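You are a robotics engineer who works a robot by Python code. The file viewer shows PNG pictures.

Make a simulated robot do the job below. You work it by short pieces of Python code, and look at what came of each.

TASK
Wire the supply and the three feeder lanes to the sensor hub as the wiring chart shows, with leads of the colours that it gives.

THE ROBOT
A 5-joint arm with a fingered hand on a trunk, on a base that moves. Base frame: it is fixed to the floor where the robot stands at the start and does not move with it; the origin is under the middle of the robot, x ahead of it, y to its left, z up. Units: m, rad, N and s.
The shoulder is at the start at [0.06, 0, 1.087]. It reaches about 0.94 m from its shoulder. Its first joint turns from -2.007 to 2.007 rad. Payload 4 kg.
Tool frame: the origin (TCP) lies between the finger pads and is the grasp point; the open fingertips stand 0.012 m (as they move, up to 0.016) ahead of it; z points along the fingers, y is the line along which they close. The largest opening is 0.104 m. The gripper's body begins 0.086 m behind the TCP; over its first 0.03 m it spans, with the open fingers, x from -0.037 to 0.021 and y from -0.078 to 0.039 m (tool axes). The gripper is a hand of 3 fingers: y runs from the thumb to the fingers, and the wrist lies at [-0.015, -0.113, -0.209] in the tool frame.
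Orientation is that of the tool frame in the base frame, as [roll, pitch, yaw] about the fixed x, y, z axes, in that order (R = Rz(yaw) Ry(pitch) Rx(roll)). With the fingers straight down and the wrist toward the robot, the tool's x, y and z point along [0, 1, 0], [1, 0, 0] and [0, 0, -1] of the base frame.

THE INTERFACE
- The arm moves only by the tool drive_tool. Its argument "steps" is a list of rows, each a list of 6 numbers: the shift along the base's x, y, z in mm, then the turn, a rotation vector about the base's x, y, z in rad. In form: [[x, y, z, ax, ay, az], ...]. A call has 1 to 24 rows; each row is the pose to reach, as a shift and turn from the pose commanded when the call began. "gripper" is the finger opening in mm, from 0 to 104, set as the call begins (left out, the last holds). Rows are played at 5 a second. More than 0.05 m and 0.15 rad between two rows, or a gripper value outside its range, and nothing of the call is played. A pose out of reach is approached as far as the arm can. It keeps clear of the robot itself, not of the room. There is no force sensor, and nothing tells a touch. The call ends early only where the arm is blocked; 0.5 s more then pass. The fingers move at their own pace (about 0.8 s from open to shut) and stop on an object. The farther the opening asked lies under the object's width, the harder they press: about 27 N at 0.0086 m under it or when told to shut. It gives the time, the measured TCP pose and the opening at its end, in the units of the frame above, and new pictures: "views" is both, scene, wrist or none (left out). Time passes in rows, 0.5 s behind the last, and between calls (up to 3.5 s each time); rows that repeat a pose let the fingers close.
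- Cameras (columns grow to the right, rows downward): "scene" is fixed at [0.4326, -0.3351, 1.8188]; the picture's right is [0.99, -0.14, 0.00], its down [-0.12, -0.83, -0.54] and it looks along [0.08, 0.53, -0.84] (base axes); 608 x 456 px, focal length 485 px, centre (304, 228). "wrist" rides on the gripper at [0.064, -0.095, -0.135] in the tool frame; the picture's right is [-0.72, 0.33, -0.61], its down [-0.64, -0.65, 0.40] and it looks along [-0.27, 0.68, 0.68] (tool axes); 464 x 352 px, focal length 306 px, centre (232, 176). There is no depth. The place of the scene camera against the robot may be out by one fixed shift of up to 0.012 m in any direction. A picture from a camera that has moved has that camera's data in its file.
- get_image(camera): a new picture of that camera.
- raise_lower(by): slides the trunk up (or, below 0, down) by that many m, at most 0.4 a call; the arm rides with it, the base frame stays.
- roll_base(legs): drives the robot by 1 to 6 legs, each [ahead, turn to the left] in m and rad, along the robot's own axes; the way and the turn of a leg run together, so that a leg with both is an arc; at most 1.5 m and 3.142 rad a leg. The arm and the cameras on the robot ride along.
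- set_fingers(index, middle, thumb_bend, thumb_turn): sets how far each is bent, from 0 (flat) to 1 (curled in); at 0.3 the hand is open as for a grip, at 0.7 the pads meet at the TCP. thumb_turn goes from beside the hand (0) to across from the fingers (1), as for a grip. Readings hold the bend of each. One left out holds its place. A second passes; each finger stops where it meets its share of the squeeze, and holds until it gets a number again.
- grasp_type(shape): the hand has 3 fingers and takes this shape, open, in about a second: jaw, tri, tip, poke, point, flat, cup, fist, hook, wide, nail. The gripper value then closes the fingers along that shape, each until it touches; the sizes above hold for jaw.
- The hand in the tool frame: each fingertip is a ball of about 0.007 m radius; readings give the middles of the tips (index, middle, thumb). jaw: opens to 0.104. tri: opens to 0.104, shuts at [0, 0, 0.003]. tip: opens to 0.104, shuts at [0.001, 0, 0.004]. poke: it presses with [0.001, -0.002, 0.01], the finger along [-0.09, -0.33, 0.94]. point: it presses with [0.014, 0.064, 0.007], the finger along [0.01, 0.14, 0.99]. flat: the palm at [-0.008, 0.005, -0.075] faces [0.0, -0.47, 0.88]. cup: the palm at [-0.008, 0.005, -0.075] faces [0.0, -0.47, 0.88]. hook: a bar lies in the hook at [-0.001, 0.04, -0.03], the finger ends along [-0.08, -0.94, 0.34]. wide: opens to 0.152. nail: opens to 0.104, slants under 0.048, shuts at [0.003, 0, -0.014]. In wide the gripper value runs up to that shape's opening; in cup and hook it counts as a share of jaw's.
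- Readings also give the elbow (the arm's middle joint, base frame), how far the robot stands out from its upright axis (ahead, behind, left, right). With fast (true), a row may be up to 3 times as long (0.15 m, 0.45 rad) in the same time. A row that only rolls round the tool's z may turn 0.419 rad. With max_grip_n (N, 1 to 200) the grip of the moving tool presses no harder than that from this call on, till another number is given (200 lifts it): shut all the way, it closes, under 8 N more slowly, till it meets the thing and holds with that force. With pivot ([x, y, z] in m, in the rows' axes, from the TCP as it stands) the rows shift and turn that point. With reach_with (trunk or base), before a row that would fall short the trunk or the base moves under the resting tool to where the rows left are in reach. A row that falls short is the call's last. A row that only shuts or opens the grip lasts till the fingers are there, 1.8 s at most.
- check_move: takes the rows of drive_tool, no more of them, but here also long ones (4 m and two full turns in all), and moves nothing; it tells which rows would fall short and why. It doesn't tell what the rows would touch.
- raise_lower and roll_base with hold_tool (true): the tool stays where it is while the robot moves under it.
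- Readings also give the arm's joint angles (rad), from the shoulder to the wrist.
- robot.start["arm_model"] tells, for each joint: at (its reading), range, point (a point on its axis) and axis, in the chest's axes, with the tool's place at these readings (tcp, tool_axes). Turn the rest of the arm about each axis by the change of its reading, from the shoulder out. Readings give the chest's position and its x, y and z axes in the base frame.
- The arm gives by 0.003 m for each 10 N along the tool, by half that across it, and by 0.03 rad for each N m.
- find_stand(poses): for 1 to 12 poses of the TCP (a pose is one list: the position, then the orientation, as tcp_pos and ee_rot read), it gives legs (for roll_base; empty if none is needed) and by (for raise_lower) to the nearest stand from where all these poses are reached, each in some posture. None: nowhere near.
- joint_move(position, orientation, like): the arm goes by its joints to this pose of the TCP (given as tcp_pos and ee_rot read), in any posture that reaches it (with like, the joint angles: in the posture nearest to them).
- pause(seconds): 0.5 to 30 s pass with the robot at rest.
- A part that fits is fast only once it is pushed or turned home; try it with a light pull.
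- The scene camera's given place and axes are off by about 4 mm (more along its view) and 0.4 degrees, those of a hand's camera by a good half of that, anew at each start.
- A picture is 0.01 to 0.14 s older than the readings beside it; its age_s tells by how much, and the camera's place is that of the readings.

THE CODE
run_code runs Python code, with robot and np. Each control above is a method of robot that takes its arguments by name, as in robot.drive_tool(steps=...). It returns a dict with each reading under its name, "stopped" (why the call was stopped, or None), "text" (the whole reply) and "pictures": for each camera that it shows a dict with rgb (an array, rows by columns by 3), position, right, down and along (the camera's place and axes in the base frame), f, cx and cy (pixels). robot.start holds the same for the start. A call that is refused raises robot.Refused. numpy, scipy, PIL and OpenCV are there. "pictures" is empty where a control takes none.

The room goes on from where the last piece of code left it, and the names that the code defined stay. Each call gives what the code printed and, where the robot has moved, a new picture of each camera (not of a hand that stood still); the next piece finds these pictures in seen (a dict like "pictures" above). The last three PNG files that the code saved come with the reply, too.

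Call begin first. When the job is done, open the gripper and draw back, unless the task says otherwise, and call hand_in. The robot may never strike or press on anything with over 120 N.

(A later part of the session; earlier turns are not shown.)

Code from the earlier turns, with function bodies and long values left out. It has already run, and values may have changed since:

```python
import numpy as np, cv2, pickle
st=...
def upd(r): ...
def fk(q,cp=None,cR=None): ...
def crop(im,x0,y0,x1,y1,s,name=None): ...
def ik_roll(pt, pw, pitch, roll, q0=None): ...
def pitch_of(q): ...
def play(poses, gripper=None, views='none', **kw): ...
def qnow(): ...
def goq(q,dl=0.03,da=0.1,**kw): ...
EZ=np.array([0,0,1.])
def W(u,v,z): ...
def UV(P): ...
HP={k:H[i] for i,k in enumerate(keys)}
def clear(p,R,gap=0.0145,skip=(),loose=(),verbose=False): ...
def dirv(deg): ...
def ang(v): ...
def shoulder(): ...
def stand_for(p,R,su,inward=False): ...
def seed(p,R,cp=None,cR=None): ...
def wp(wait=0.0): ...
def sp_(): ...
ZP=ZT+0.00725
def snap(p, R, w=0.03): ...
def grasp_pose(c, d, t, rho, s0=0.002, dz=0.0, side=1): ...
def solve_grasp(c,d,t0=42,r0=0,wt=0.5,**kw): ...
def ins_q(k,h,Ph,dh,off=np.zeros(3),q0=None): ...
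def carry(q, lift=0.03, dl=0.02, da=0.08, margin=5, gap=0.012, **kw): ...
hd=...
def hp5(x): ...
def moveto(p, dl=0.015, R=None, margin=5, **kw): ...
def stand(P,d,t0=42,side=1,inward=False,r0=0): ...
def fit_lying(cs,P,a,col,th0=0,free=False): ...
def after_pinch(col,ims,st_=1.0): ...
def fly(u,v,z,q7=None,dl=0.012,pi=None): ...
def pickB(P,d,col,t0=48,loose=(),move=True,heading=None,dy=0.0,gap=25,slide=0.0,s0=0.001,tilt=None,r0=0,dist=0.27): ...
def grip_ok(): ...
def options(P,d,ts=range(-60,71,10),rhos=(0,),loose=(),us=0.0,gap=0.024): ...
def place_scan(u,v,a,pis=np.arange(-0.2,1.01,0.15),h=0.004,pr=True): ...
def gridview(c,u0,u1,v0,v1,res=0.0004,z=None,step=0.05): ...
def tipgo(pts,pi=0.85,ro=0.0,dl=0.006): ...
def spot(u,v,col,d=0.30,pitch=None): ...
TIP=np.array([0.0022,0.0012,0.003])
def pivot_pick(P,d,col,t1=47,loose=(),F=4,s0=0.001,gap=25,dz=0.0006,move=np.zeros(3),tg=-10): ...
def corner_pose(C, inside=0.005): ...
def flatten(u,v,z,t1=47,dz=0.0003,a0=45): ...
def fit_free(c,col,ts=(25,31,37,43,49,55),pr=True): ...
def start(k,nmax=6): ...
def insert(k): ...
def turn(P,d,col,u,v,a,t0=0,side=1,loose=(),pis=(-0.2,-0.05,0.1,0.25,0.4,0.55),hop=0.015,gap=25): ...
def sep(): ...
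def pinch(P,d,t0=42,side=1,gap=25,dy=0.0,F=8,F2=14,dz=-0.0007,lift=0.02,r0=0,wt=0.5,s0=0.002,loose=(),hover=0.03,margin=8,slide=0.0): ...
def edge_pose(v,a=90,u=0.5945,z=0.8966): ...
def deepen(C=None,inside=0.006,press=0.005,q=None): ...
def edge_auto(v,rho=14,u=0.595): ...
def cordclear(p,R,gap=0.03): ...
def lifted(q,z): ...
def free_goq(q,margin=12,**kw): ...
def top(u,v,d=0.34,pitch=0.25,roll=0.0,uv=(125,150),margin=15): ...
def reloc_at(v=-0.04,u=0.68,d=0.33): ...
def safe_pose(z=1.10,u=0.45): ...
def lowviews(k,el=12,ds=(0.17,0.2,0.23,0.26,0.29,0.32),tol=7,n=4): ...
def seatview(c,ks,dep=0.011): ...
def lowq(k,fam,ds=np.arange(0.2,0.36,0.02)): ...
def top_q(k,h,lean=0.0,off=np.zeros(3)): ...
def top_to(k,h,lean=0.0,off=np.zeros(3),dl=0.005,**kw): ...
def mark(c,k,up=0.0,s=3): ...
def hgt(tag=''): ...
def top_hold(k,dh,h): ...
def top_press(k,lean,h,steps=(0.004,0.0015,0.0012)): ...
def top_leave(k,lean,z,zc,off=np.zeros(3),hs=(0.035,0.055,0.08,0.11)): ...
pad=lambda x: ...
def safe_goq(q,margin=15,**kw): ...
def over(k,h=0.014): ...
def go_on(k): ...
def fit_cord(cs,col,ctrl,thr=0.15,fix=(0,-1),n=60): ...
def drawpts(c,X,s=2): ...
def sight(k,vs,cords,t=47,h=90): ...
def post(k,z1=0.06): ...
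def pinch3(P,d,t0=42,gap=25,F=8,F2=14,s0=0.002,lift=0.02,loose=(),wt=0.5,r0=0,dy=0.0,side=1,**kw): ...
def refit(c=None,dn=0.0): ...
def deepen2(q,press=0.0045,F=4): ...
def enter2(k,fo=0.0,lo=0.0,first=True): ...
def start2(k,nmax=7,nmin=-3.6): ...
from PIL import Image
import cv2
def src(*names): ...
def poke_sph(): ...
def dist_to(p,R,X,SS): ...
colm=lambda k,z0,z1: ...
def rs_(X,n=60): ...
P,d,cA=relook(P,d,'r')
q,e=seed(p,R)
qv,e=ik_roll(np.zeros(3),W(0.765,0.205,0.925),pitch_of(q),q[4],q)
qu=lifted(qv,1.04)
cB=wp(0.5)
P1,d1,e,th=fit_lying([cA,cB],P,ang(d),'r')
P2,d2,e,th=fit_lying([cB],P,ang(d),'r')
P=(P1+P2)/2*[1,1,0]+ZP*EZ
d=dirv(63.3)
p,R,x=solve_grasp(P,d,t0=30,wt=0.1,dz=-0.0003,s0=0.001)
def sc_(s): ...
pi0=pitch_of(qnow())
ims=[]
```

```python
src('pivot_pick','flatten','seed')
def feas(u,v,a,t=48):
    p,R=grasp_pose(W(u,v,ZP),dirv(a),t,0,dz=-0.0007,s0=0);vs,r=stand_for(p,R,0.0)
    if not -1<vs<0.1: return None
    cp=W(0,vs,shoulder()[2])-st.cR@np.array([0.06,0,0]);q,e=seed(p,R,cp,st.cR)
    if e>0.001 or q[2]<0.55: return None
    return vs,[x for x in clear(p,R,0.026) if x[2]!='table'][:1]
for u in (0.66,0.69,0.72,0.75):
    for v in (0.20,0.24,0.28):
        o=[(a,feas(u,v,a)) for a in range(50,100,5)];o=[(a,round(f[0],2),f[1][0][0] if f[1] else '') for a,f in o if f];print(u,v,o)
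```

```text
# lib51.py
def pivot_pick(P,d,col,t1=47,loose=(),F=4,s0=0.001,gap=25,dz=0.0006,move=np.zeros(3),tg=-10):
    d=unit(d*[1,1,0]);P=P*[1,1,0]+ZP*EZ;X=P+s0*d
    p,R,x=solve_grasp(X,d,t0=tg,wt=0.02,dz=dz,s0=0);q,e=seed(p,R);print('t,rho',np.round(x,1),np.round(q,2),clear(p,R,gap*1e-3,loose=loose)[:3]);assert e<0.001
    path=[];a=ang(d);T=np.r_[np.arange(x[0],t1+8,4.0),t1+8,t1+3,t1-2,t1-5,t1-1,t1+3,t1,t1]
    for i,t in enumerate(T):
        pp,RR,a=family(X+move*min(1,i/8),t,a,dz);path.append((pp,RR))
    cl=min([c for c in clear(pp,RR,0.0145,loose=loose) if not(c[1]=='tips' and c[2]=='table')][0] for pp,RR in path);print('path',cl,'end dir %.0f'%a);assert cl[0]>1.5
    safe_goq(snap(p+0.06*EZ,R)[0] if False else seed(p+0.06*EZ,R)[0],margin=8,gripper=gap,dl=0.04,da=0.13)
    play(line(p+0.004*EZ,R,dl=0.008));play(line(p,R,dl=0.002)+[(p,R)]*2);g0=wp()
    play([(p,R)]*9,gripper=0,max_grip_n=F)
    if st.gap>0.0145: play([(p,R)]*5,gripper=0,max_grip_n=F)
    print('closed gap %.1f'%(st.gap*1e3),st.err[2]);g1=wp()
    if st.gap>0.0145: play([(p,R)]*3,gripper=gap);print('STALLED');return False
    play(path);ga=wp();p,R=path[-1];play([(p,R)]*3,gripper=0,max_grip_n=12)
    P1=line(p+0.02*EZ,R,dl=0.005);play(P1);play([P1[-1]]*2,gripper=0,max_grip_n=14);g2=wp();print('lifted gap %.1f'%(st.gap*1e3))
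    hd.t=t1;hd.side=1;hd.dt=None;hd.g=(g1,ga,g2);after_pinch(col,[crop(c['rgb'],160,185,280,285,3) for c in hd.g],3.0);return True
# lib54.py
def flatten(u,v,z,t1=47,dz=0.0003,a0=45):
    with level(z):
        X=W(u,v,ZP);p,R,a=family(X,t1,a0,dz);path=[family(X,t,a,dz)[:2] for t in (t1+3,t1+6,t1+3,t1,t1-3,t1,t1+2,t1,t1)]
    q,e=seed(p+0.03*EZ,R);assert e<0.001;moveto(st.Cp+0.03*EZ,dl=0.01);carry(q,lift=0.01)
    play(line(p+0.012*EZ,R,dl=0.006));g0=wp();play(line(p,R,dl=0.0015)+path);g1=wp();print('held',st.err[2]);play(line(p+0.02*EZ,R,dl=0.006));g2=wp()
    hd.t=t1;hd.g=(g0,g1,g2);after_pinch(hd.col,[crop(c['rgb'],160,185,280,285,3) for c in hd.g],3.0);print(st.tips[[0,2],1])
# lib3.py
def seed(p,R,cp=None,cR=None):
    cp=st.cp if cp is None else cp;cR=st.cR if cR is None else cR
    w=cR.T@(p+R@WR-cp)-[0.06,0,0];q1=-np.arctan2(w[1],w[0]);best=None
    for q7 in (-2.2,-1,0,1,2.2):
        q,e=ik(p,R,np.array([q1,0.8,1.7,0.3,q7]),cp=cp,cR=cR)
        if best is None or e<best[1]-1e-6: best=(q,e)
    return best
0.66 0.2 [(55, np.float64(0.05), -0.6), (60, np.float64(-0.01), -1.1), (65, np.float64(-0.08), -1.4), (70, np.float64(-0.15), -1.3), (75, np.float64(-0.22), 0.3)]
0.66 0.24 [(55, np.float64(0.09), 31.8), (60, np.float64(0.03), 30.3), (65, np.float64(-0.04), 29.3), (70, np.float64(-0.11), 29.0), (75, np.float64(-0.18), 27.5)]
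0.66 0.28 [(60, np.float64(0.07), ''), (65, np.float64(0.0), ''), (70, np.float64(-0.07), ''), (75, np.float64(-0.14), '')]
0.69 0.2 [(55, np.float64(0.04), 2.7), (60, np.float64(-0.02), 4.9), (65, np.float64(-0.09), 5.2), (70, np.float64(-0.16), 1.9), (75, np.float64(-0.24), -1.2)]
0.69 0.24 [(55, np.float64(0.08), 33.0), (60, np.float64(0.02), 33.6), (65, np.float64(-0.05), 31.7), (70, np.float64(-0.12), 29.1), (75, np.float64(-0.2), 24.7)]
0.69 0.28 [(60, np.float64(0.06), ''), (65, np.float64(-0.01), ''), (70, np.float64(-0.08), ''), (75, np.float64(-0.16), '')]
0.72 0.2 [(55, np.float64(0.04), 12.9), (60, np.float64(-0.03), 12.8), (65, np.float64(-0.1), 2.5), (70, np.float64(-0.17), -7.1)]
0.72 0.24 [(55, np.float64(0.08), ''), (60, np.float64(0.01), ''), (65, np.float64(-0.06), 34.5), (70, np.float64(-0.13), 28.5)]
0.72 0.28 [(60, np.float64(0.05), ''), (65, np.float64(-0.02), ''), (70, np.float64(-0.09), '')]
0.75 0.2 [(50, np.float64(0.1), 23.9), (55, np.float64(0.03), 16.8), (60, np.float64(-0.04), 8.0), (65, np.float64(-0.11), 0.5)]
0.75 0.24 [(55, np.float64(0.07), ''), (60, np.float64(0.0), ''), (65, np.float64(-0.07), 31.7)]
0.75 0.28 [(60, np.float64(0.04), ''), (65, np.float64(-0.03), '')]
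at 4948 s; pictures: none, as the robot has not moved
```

```python
def sc_(s): return crop(s['rgb'],160,80,310,230,3.2)
ims=[]
for u,v,z in ((0.66,0.32,0.95),(0.55,0.29,0.96),(0.47,0.22,0.96)):
    fly(u,v,z,pi=0.9,dl=0.01);s=sp_();ims.append(sc_(s));print(sep(),clear(st.p,st.R)[:2],ang(st.R@hd.dt),np.linalg.norm(st.p-0.019*(st.R@hd.dt)-HP['S']-0.037*EZ))
Image.fromarray(np.hstack(ims)).save('a.png');c=refit()
```

```text
23.5 [(54.1, 'cam', 'wall'), (65.3, 'tips', 'wall')] 74.99307382196203 0.2192421350119436
24.2 [(86.1, 'cam', 'wall'), (87.3, 'tips', 'table')] 75.8032287461739 0.20890036774659104
22.7 [(88.3, 'tips', 'table'), (100.8, 'fing', 'table')] 71.73505659441531 0.20692376430206408
in hand [32.4 -2.2  2.3  1.3 -0.4] sc 20 [ 0.0097 -0.013 ] sep 22.7
at 4958 s; pictures: scene, wrist, a.png
```

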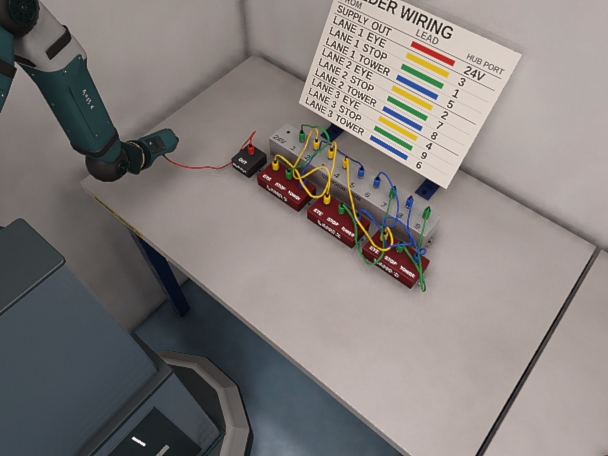

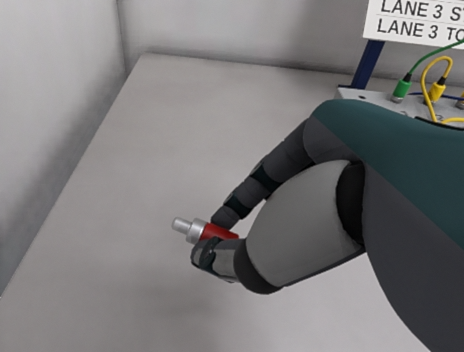

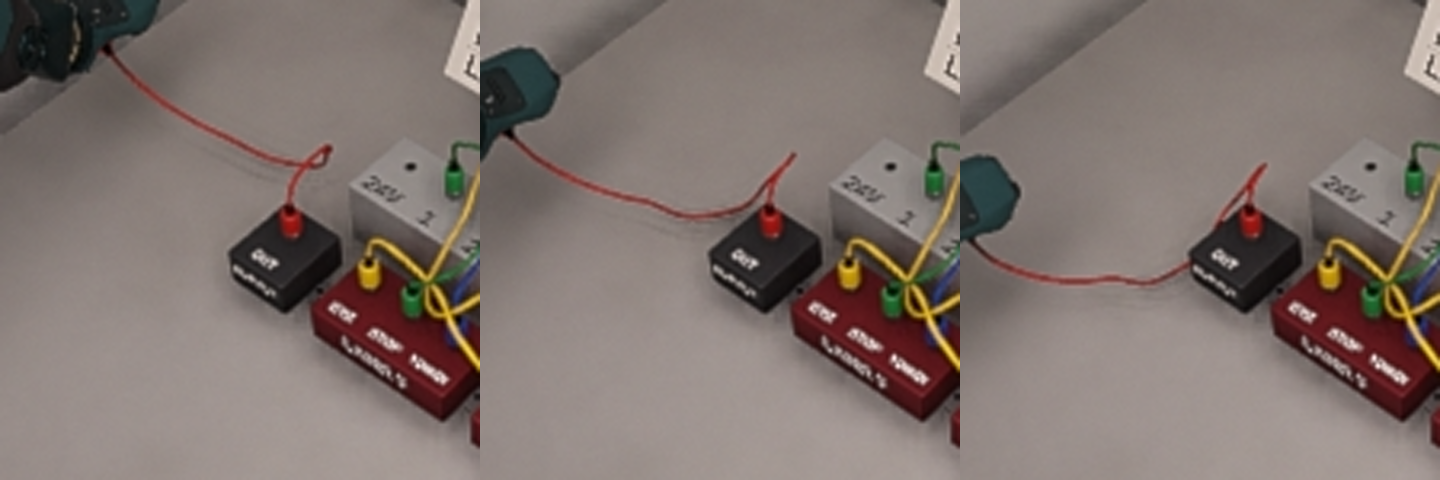

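```python
ims=[]
hd.dt=hd.d.copy()
fly(0.50,0.19,0.93,pi=0.9,dl=0.01);ims.append(sc_(sp_()))
qP=place_scan(0.645,0.275,52,pis=(0.55,0.7,0.85,1.0),h=0.0015);print(np.round(qP,2));p,R=fk(qP)
moveto(p+0.015*EZ,dl=0.008,R=(pitch_of(qP),qP[4]),margin=2);goq(qP,dl=0.004);ims.append(sc_(sp_()))
play([(st.Cp,st.CR)]*4,gripper=25);moveto(st.Cp+0.07*EZ,dl=0.010,margin=-5);hd.dt=None
P,d=spot(0.645,0.275,'r',0.27);ims.append(sc_(sp_()))
Image.fromarray(np.hstack(ims)).save('b.png')
Image.fromarray(gridview(hd.ct,0.52,0.74,0.06,0.36,res=0.0004)).save('a.png')
```

```text
pi 0.55 q7 1.25 ang 51 tilt 0 centre up 8.2 plug gap 8.1 [(1.5, 'tips', 'table'), (8.0, 'fing', 'table')]
pi 0.70 q7 1.25 ang 51 tilt -7 centre up 6.8 plug gap 9.1 [(1.5, 'tips', 'table'), (8.2, 'fing', 'table')]
pi 0.85 q7 1.30 ang 49 tilt -15 centre up 5.7 plug gap 5.8 [(1.5, 'tips', 'table'), (7.7, 'fing', 'table')]
pi 1.00 q7 1.30 ang 51 tilt -22 centre up 4.1 plug gap 1.8 [(1.5, 'tips', 'table'), (7.5, 'fing', 'table')]
[ 1.28  1.35  1.49 -0.7   1.3 ]
0 r U 0.6416 V 0.2790 ang 37.8 err 0.10
at 4974 s; pictures: scene, wrist, b.png, a.png
```

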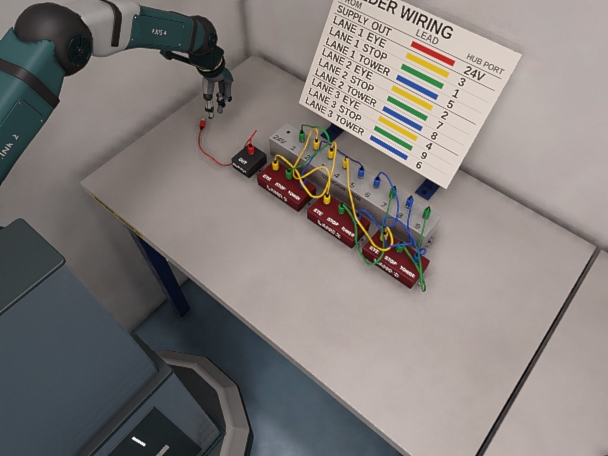

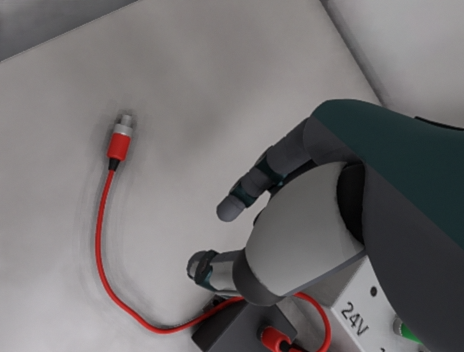

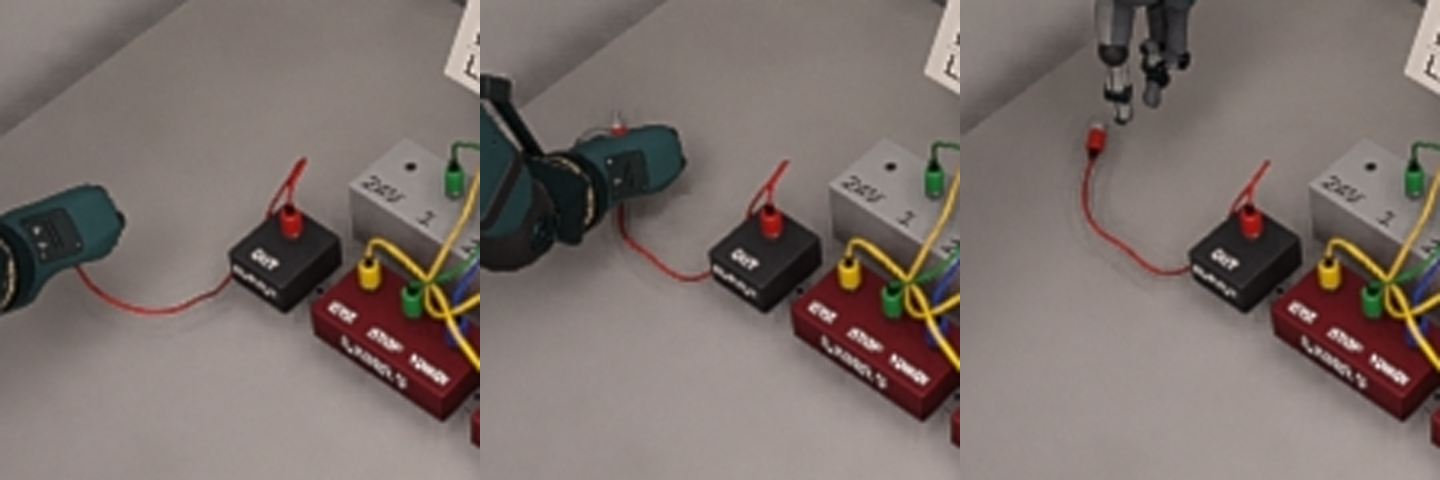

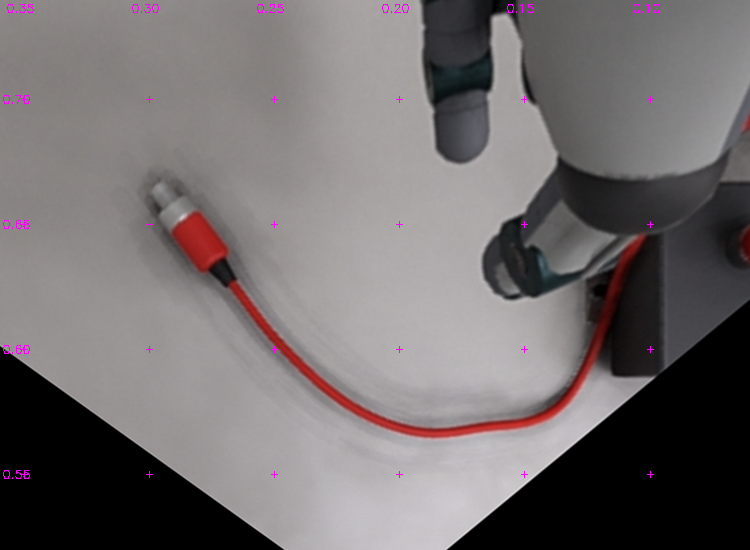

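```python
options(P,d,ts=range(-60,91,10),rhos=(0,-15,15))
for u,v in ((0.62,0.285),(0.60,0.28),(0.58,0.27),(0.56,0.26)):
    o=[(a,feas(u,v,a)) for a in range(50,100,5)];print(u,v,[(a,round(float(f[0]),2)) for a,f in o if f])
```

```text
0.62 0.285 [(60, 0.08), (65, 0.02), (70, -0.04), (75, -0.11), (80, -0.19)]
0.6 0.28 [(60, 0.08), (65, 0.02), (70, -0.04), (75, -0.11), (80, -0.18), (85, -0.27)]
0.58 0.27 [(60, 0.08), (65, 0.02), (70, -0.04), (75, -0.11), (80, -0.18), (85, -0.26)]
0.56 0.26 [(60, 0.07), (65, 0.02), (70, -0.04), (75, -0.1), (80, -0.18), (85, -0.26)]
at 4974 s; pictures: none, as the robot has not moved
```

```python
pts=[(0.668,0.268),(0.655,0.283),(0.640,0.296),(0.622,0.304)]
for u,v in pts:
    qq,e=ik_roll(TIP,W(u,v,0.8685),0.75,0.3,qnow());print(e,np.round(qq,2),[x for x in clear(*fk(qq),0.0) if x[2]!='table'][:2])
qq,e=ik_roll(TIP,W(*pts[0],0.95),0.75,0.3,qnow());safe_goq(qq,dl=0.03,da=0.1)
upd(robot.grasp_type(shape='poke'))
tipgo([(*pts[0],0.90)],pi=0.75,ro=0.3,dl=0.012);tipgo([(*pts[0],0.8695)],pi=0.75,ro=0.3,dl=0.005);c=wp();ims=[c['rgb'][100:,60:330]]
for u,v in pts[1:]:
    tipgo([(u,v,0.8695)],pi=0.75,ro=0.3,dl=0.003);c=wp();ims.append(c['rgb'][100:,60:330])
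tipgo([(0.634,0.298,0.8705),(0.645,0.292,0.875),(0.65,0.285,0.93)],pi=0.75,ro=0.3,dl=0.005)
Image.fromarray(cv2.resize(np.hstack(ims),None,fx=1.4,fy=1.4)).save('b.png')
P,d=spot(0.62,0.285,'r',0.27)
Image.fromarray(gridview(hd.ct,0.52,0.74,0.06,0.36,res=0.0004)).save('a.png')
```

```text
1.5390271489408628e-12 [ 1.28  1.3   1.26 -0.17  0.3 ] []
1.5151145834078477e-12 [ 1.25  1.29  1.3  -0.2   0.3 ] [(71.1, 'cam', 'wall')]
1.4131557838091407e-12 [ 1.23  1.27  1.35 -0.23  0.3 ] [(61.2, 'cam', 'wall')]
3.8487853473750166e-12 [ 1.21  1.24  1.41 -0.27  0.3 ] [(55.8, 'cam', 'wall')]
0 r U 0.6080 V 0.3073 ang 60.6 err 0.10
at 4992 s; pictures: scene, wrist, b.png, a.png
```

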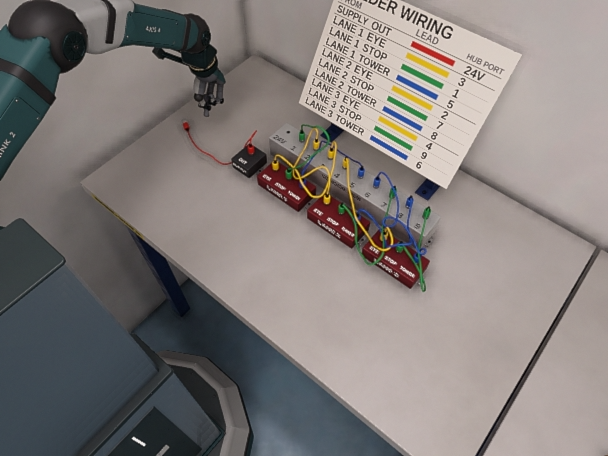

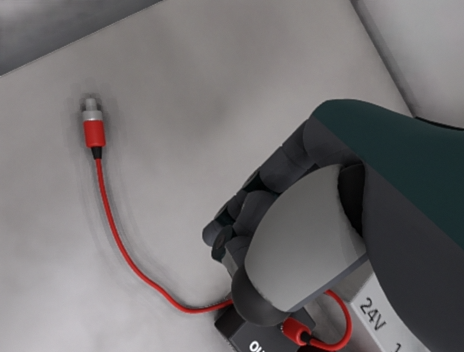

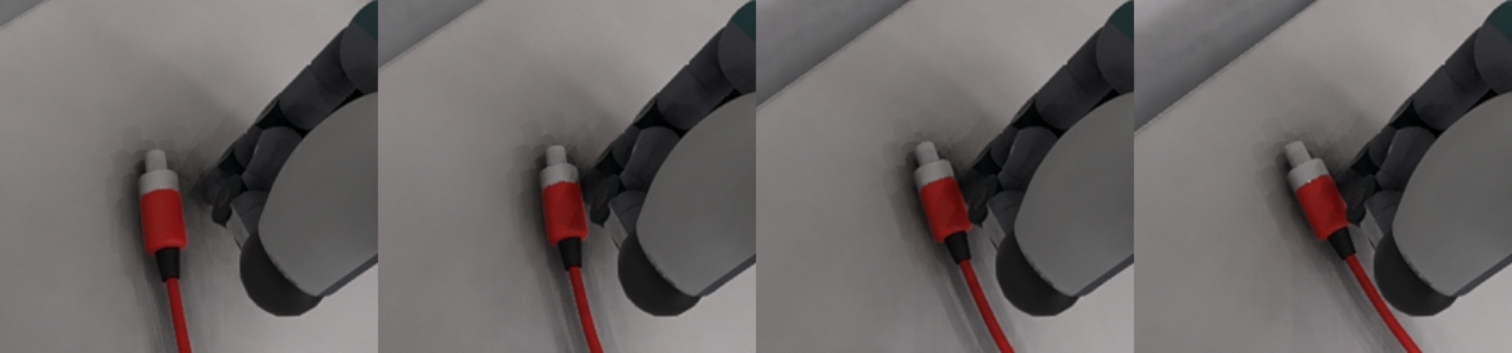

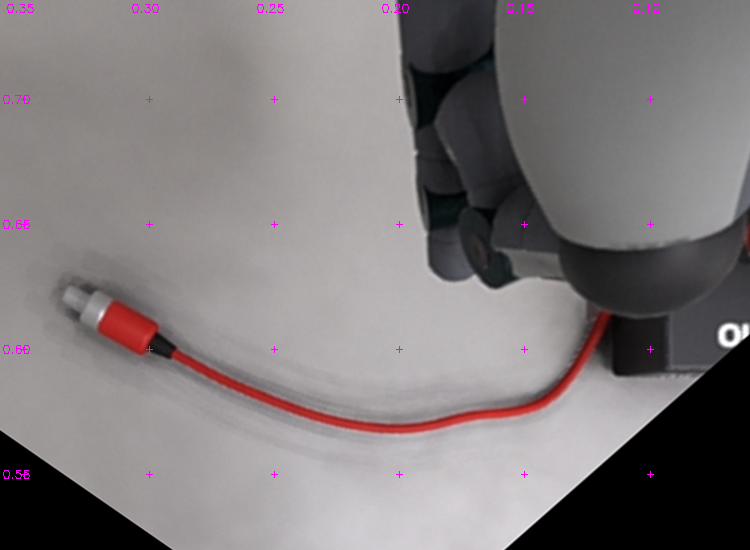

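```python
pts=[(0.632,0.300),(0.620,0.306),(0.6085,0.311)]
print([x for x in clear(*fk(ik_roll(TIP,W(*pts[-1],0.8685),0.75,0.3,qnow())[0]),0.0) if x[2]!='table'][:2])
qq,e=ik_roll(TIP,W(*pts[0],0.95),0.75,0.3,qnow());safe_goq(qq,dl=0.03,da=0.1)
tipgo([(*pts[0],0.90)],pi=0.75,ro=0.3,dl=0.012);tipgo([(*pts[0],0.8695)],pi=0.75,ro=0.3,dl=0.005)
tipgo([(u,v,0.8695) for u,v in pts[1:]],pi=0.75,ro=0.3,dl=0.003)
tipgo([(0.620,0.306,0.8705),(0.63,0.302,0.875),(0.635,0.295,0.94)],pi=0.75,ro=0.3,dl=0.005)
upd(robot.grasp_type(shape='tip'));play([(st.Cp,st.CR)]*4,gripper=25)
P,d=spot(0.60,0.30,'r',0.27)
Image.fromarray(gridview(hd.ct,0.52,0.74,0.06,0.36,res=0.0004)).save('a.png')
for t in (46,48,50): stand(P,d,t0=t)
print(UV(shoulder()))
```

```text
[(50.8, 'cam', 'wall')]
0 r U 0.5926 V 0.3132 ang 69.7 err 0.10
stand V 0.014 r 23.4
stand V 0.002 r 24.3
stand V -0.009 r 25.2
[0.0035 0.0384 1.2862]
at 5009 s; pictures: scene, wrist, a.png
```

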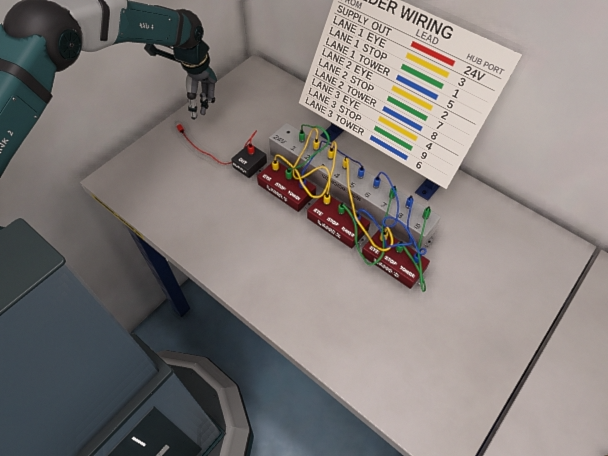

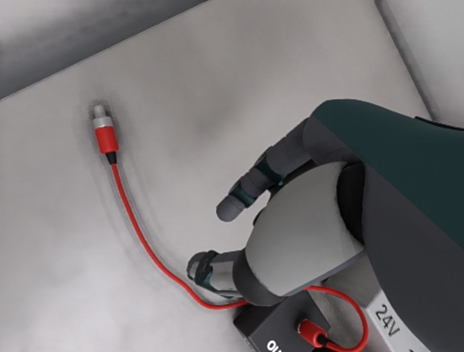

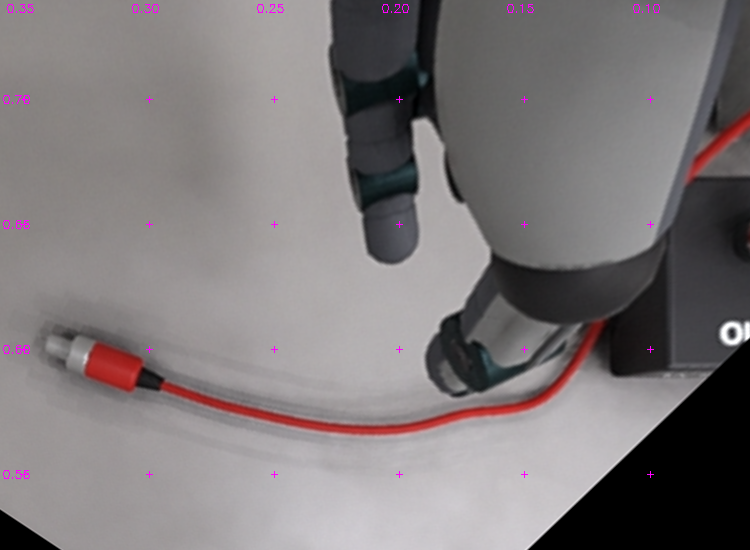

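```python
hd.rv=0.04
pickB(P,d,'r',t0=48.5,s0=0.0005)
```

```text
r 25 stand -0.001
shoulder [ 0.0017 -0.0016  1.2869] heading 89.9
reloc holes [['H0']] shift UV [-0.3089 -0.4961 -0.3014] rot [-0.2825  0.123  -0.3321] cost 0.1
relook U 0.5927 V 0.3140 ang 70.2 tilt -4.2 err 0.12
two views [-0.3 -0.9  1.8] ang 70.3 tilt -2.4 err 0.17
t,rho [47.5  0.3] q [ 1.14  1.33  1.54 -0.73  1.06] e 0.0000 [(-0.6, 'tips', 'table'), (8.4, 'fing', 'table'), (10.7, 'thumb', 'table')]
sep [40.7 40.7 39.3 24.9] held up 2.9 0.7
lifted sep 24.0
in hand [49.4 -2.3  0.  -1.9  1.7] sc 21 prior t 47.5 y 1.6
at 5033 s; pictures: scene, wrist, a.png
```

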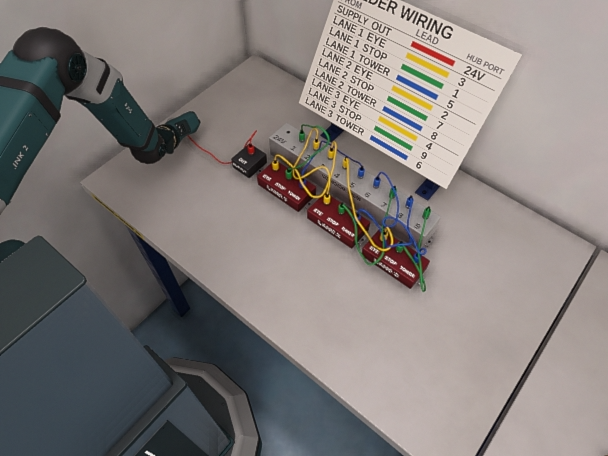

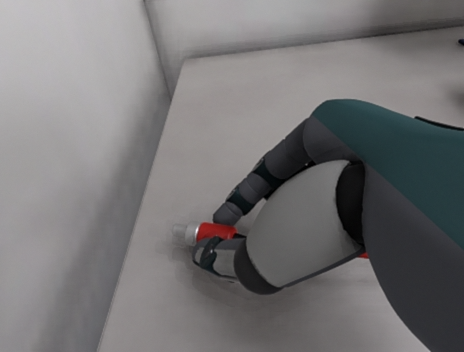

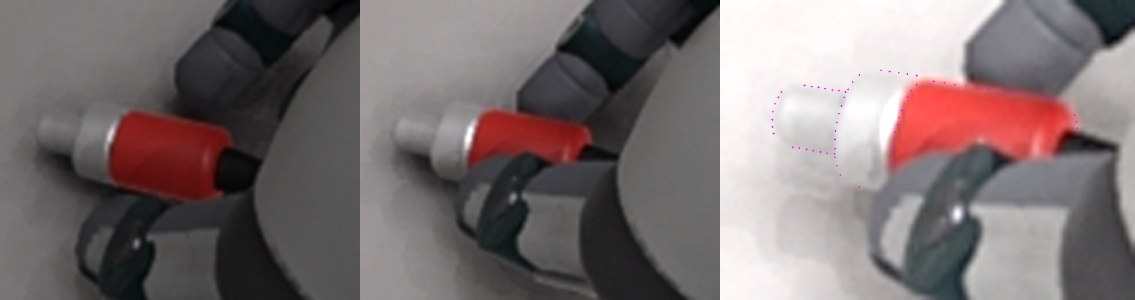

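```python
pi0=pitch_of(qnow());ims=[]
def sc_(s): return crop(s['rgb'],160,95,310,245,2.6)
for u,v,z in ((0.56,0.28,0.96),(0.54,0.20,1.02),(0.54,0.11,1.04),(0.54,0.03,1.03)):
    fly(u,v,z,pi=pi0,dl=0.01);s=sp_();ims.append(sc_(s));print(sep(),clear(st.p,st.R)[:1],ang(st.R@hd.d),np.linalg.norm(st.p-0.019*(st.R@hd.d)-HP['S']-0.037*EZ))
Image.fromarray(np.hstack(ims)).save('a.png');c=refit()
```

```text
23.9 [(89.2, 'tips', 'table')] 70.8371018840903 0.19581910978866063
24.1 [(134.3, 'mid', 'plugS')] 64.31902382534733 0.16682184848090068
24.4 [(121.3, 'tips', 'plugS')] 55.16772970317833 0.14800430794626168
24.400000000000002 [(115.2, 'tips', 'plug1E')] 46.90130104792014 0.1589367789595135
in hand [42.7 -1.5 -0.5  3.7  1.5] sc 25 [ 0.0122 -0.0122] sep 24.4
at 5043 s; pictures: scene, wrist, a.png
```

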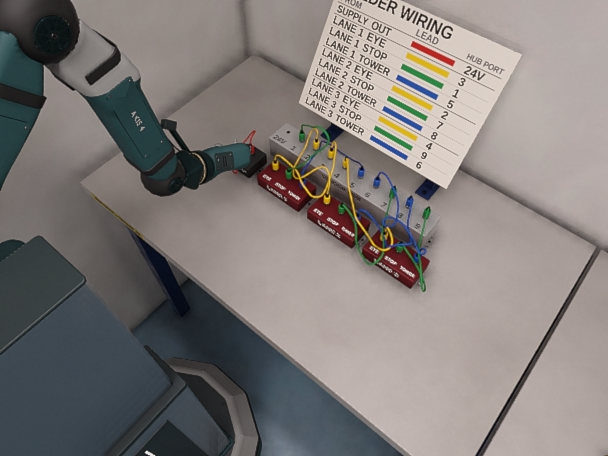

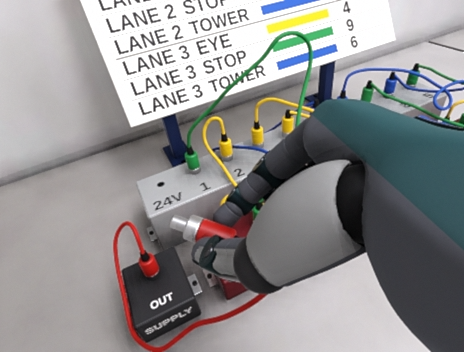

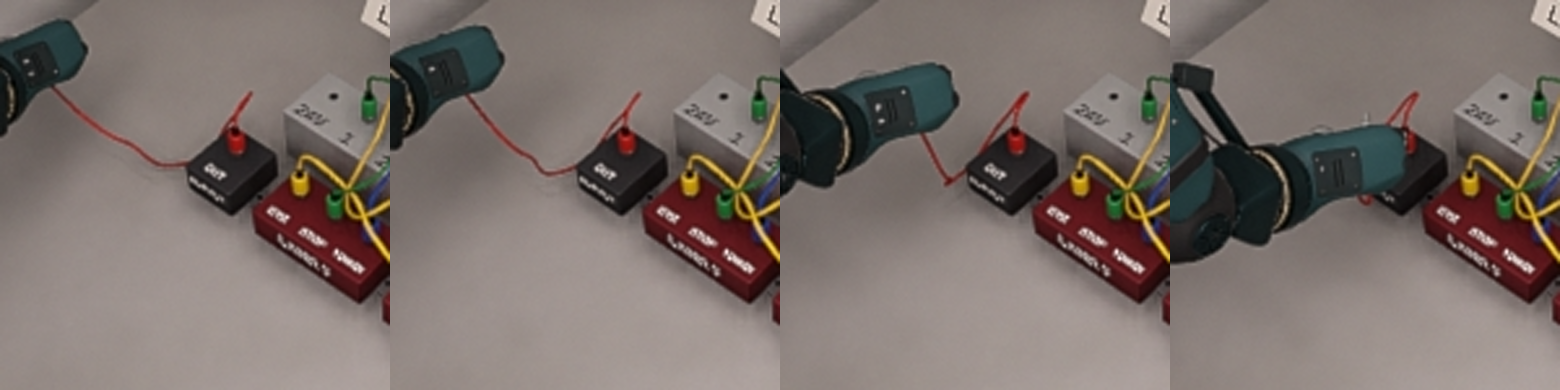

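```python
cG=c;ims=[]
for u,v,z in ((0.555,0.015,0.98),(0.565,0.03,0.935)):
    fly(u,v,z,pi=pi0,dl=0.008);s=sp_();ims.append(sc_(s));c=refit(wp(0.5));print(clear(st.p,st.R)[:1])
cG2=c
Image.fromarray(np.hstack(ims)).save('b.png')
qc=corner_pose(np.array([0.5915,0.0548,0.8966]),0.006)
Image.fromarray(drawpts(c,np.array([W(0.591,0.056,0.8966),W(0.591,0.113,0.8966),W(0.591,0.056,0.86),W(0.657,0.056,0.8966),HP['H0'],HP['S'],W(0.591,0.027,0.8966)]),3)).save('a.png')
```

```text
in hand [40.3 -1.7 -0.3  1.2  1.5] sc 31 [ 0.0122 -0.0116] sep 23.8
[(69.9, 'tips', 'plug1E')]
in hand [42.7 -1.8 -0.4  2.6  1.7] sc 29 [ 0.0134 -0.0126] sep 26.0
[(29.6, 'tips', 'L1')]
dir 47 rho -0.3 tips from corner (mm) [[13.6, -2.8, 10.0], [-6.5, 13.7, 10.2]] [(2.8, 'tips', 'S'), (14.3, 'fing', 'L1'), (17.0, 'fing', 'S')]
at 5048 s; pictures: scene, wrist, b.png, a.png
```

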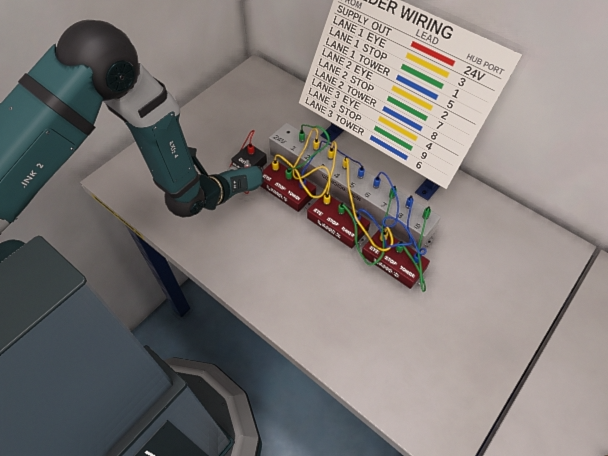

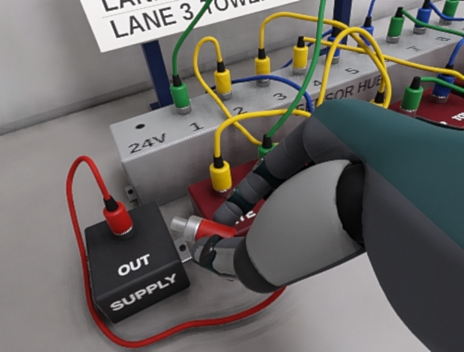

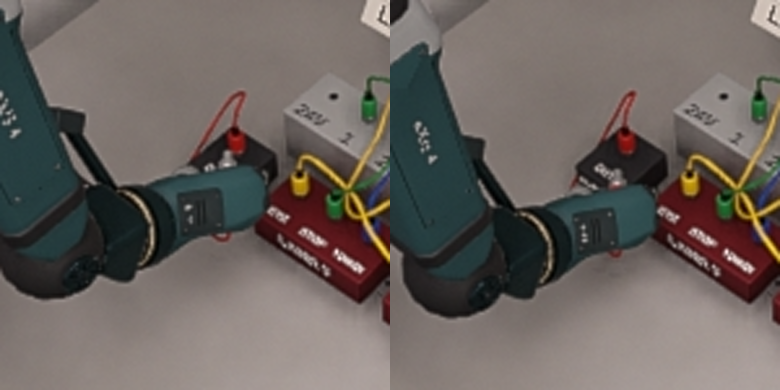

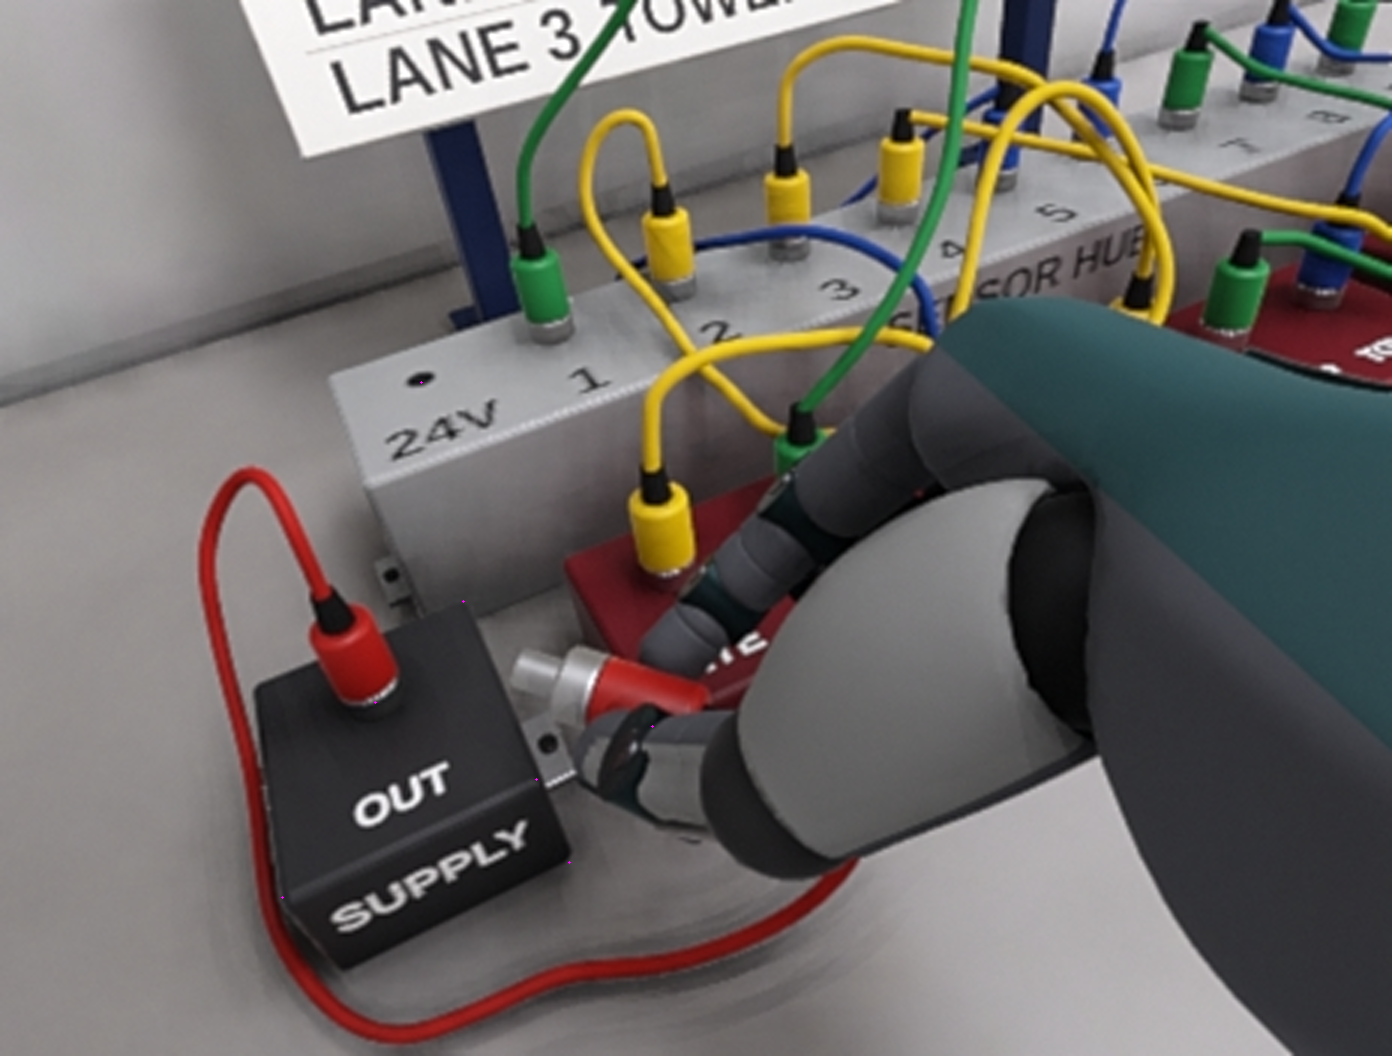

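```python
x0=hd.x.copy();hd.x[0]=45.5;hd.P,hd.d=hp5(hd.x)
qc=corner_pose(np.array([0.5921,0.0540,0.8966]),0.006);p,R=fk(qc)
carry(snap(p+0.012*EZ,R)[0],lift=0,dl=0.008,margin=3);print(UV(st.p))
deepen2(qc,press=0.0047)
```

```text
dir 46 rho -0.3 tips from corner (mm) [[13.4, -3.1, 10.0], [-6.3, 13.9, 10.3]] [(3.4, 'tips', 'S'), (13.2, 'fing', 'L1'), (15.8, 'mid', 'L1')]
[0.5923 0.0579 0.9179]
touch 0.47608348329053474
eased sep 25.3
held 0.1764610708332448 25.099999999999998
in hand [44.5  2.5 -0.8 -0.5  1.2] sc 39 [ 0.0117 -0.0123] sep 24.0
at 5058 s; pictures: scene, wrist, a.png
```

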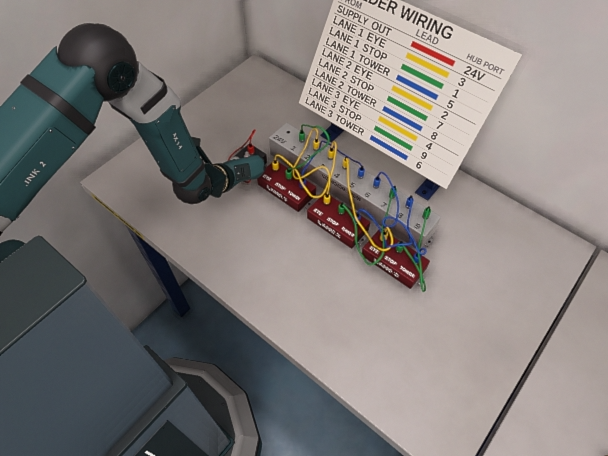

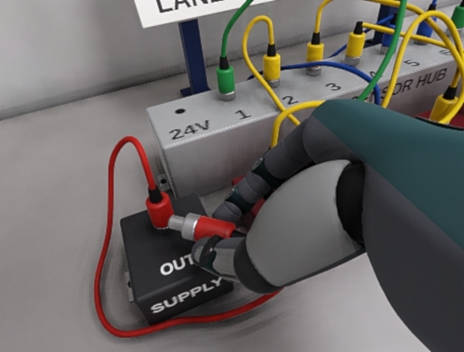

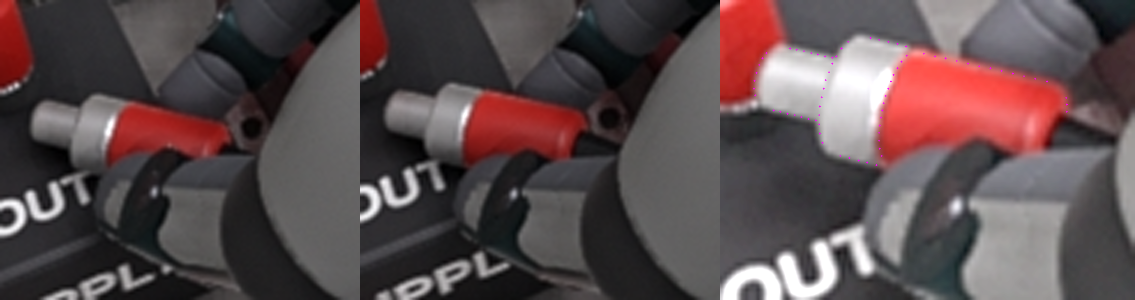

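```python
k='H0';ims=[];pi1=pitch_of(qnow())
fly(0.57,0.04,0.935,pi=pi1,dl=0.008)
for u,v,z in ((0.55,0.04,1.0),(0.55,0.11,1.02),(0.53,0.20,1.0),(0.48,0.22,0.99)):
    fly(u,v,z,pi=pi1,dl=0.01);s=sp_();ims.append(sc_(s));print(sep(),np.linalg.norm(st.p-0.019*(st.R@hd.d)-HP['S']-0.037*EZ))
c=refit(wp(0.5))
Image.fromarray(np.hstack(ims)).save('a.png')
```

```text
24.0 0.1297258267979782
26.3 0.1267980282591779
26.3 0.1626180517243312
26.3 0.20571942571685592
in hand [43.8  1.1 -0.4 -1.8  1.9] sc 26 [ 0.014  -0.0118] sep 25.8
at 5068 s; pictures: scene, wrist, a.png
```

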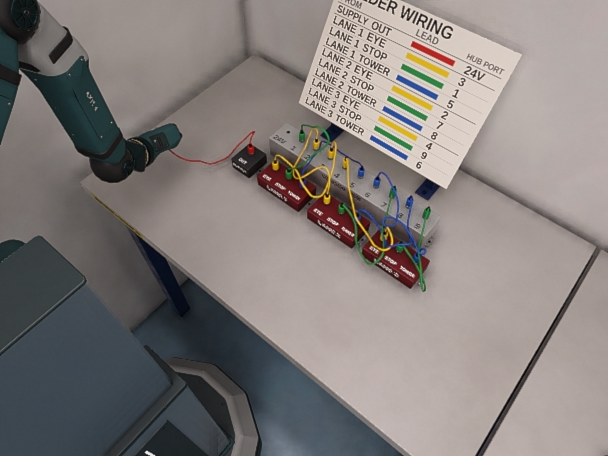

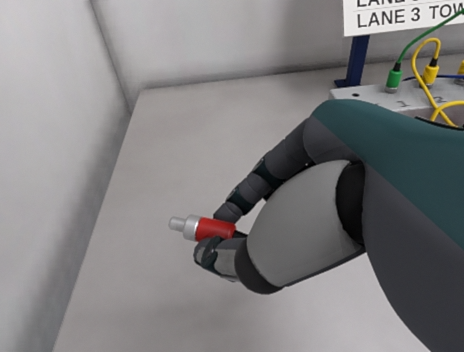

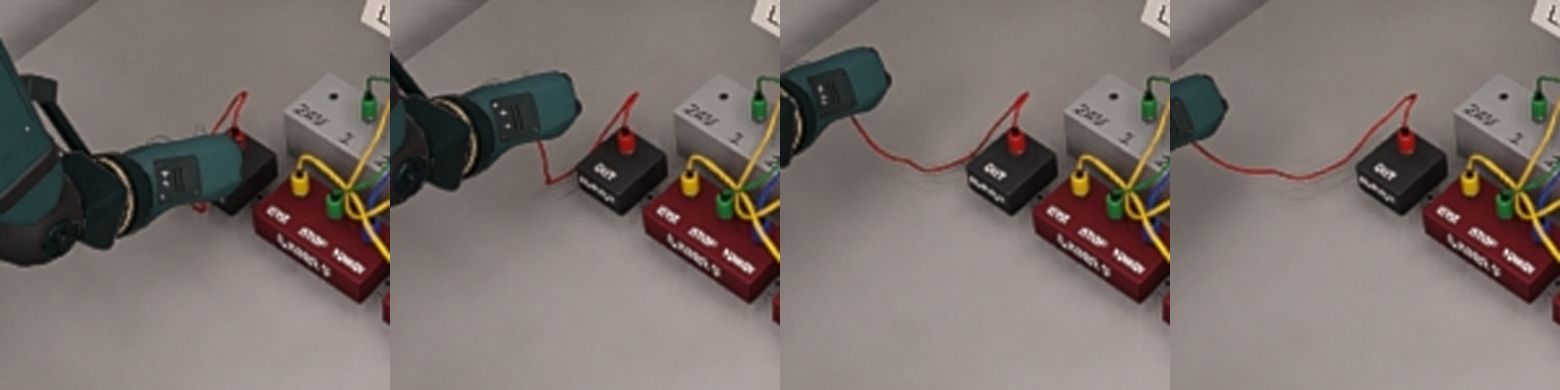

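```python
def sc_(s): return crop(s['rgb'],170,80,320,230,2.6)
qi=ins_q(k,0.05,hd.P,hd.d);print(qi,pitch_of(qi));ims=[]
for u,v,z,q7 in ((0.50,0.16,1.0,0.6),(0.51,0.13,1.01,0.0),(0.515,0.10,1.02,-0.55),(0.52,0.08,1.03,qi[4])):
    fly(u,v,z,q7=q7,pi=pitch_of(qi),dl=0.01);s=sp_();ims.append(sc_(s));print(sep(),clear(st.p,st.R)[:1])
c=refit(wp(0.5))
Image.fromarray(np.hstack(ims)).save('a.png')
```

```text
[ 1.4823  1.0273  1.5058 -0.3991 -1.0215] 1.0076523898709855
26.4 [(125.5, 'tips', 'table')]
26.4 [(125.8, 'tips', 'S')]
24.5 [(127.9, 'tips', 'plugS')]
23.900000000000002 [(128.4, 'tips', 'plugS')]
in hand [40.7  1.4 -0.8  1.   1.6] sc 25 [ 0.012  -0.0119] sep 23.9
at 5076 s; pictures: scene, wrist, a.png
```

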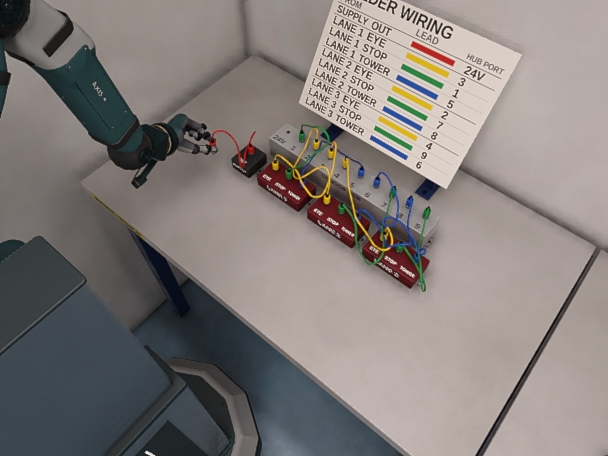

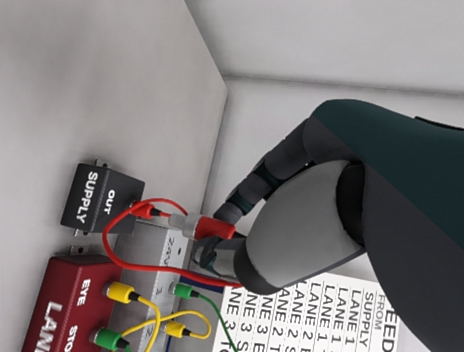

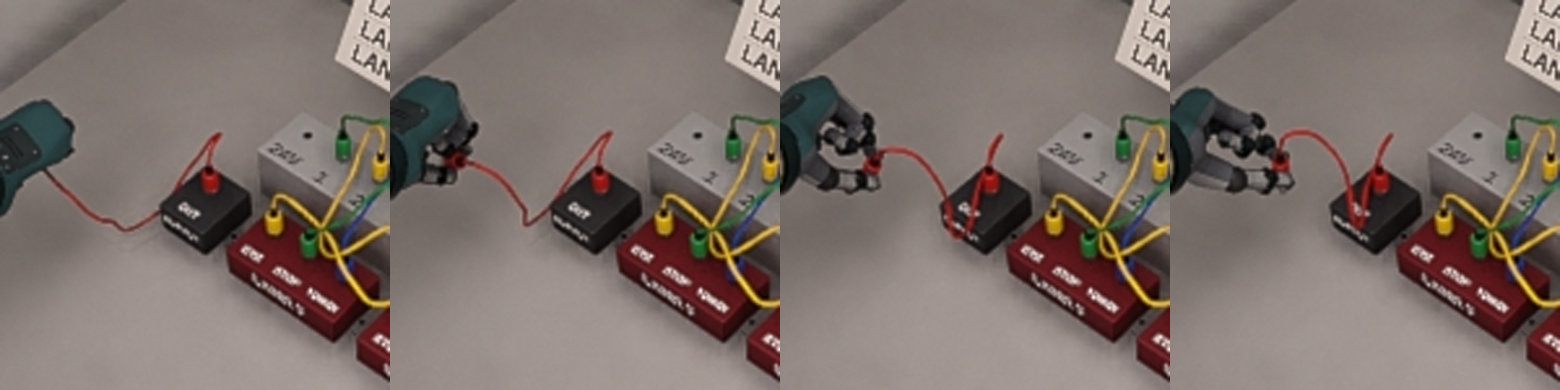

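```python
qi=ins_q(k,0.05,hd.P,hd.d);u0,v0,z0=UV(fk(qi)[0]);ims=[];wi=[]
for u,v,z in ((0.58,0.05,1.06),(0.66,0.045,1.07),(u0,v0,1.05),(u0,v0,1.01)):
    fly(u,v,z,q7=qi[4],pi=pitch_of(qi),dl=0.01);s=sp_();ims.append(sc_(s));print(sep(),clear(st.p,st.R)[:1]);wi.append(wp()['rgb'][:,:330])
c=refit(wp(0.5))
Image.fromarray(np.hstack(ims)).save('a.png');Image.fromarray(np.hstack(wi)).save('b.png')
```

```text
23.900000000000002 [(123.8, 'tips', 'plugS')]
23.900000000000002 [(98.5, 'tips', 'chart')]
23.900000000000002 [(33.2, 'tips', 'chart')]
23.900000000000002 [(32.0, 'tips', 'chart')]
in hand [40.3  1.3 -0.8  1.5  1.6] sc 25 [ 0.012  -0.0119] sep 23.9
at 5085 s; pictures: scene, wrist, a.png, b.png
```

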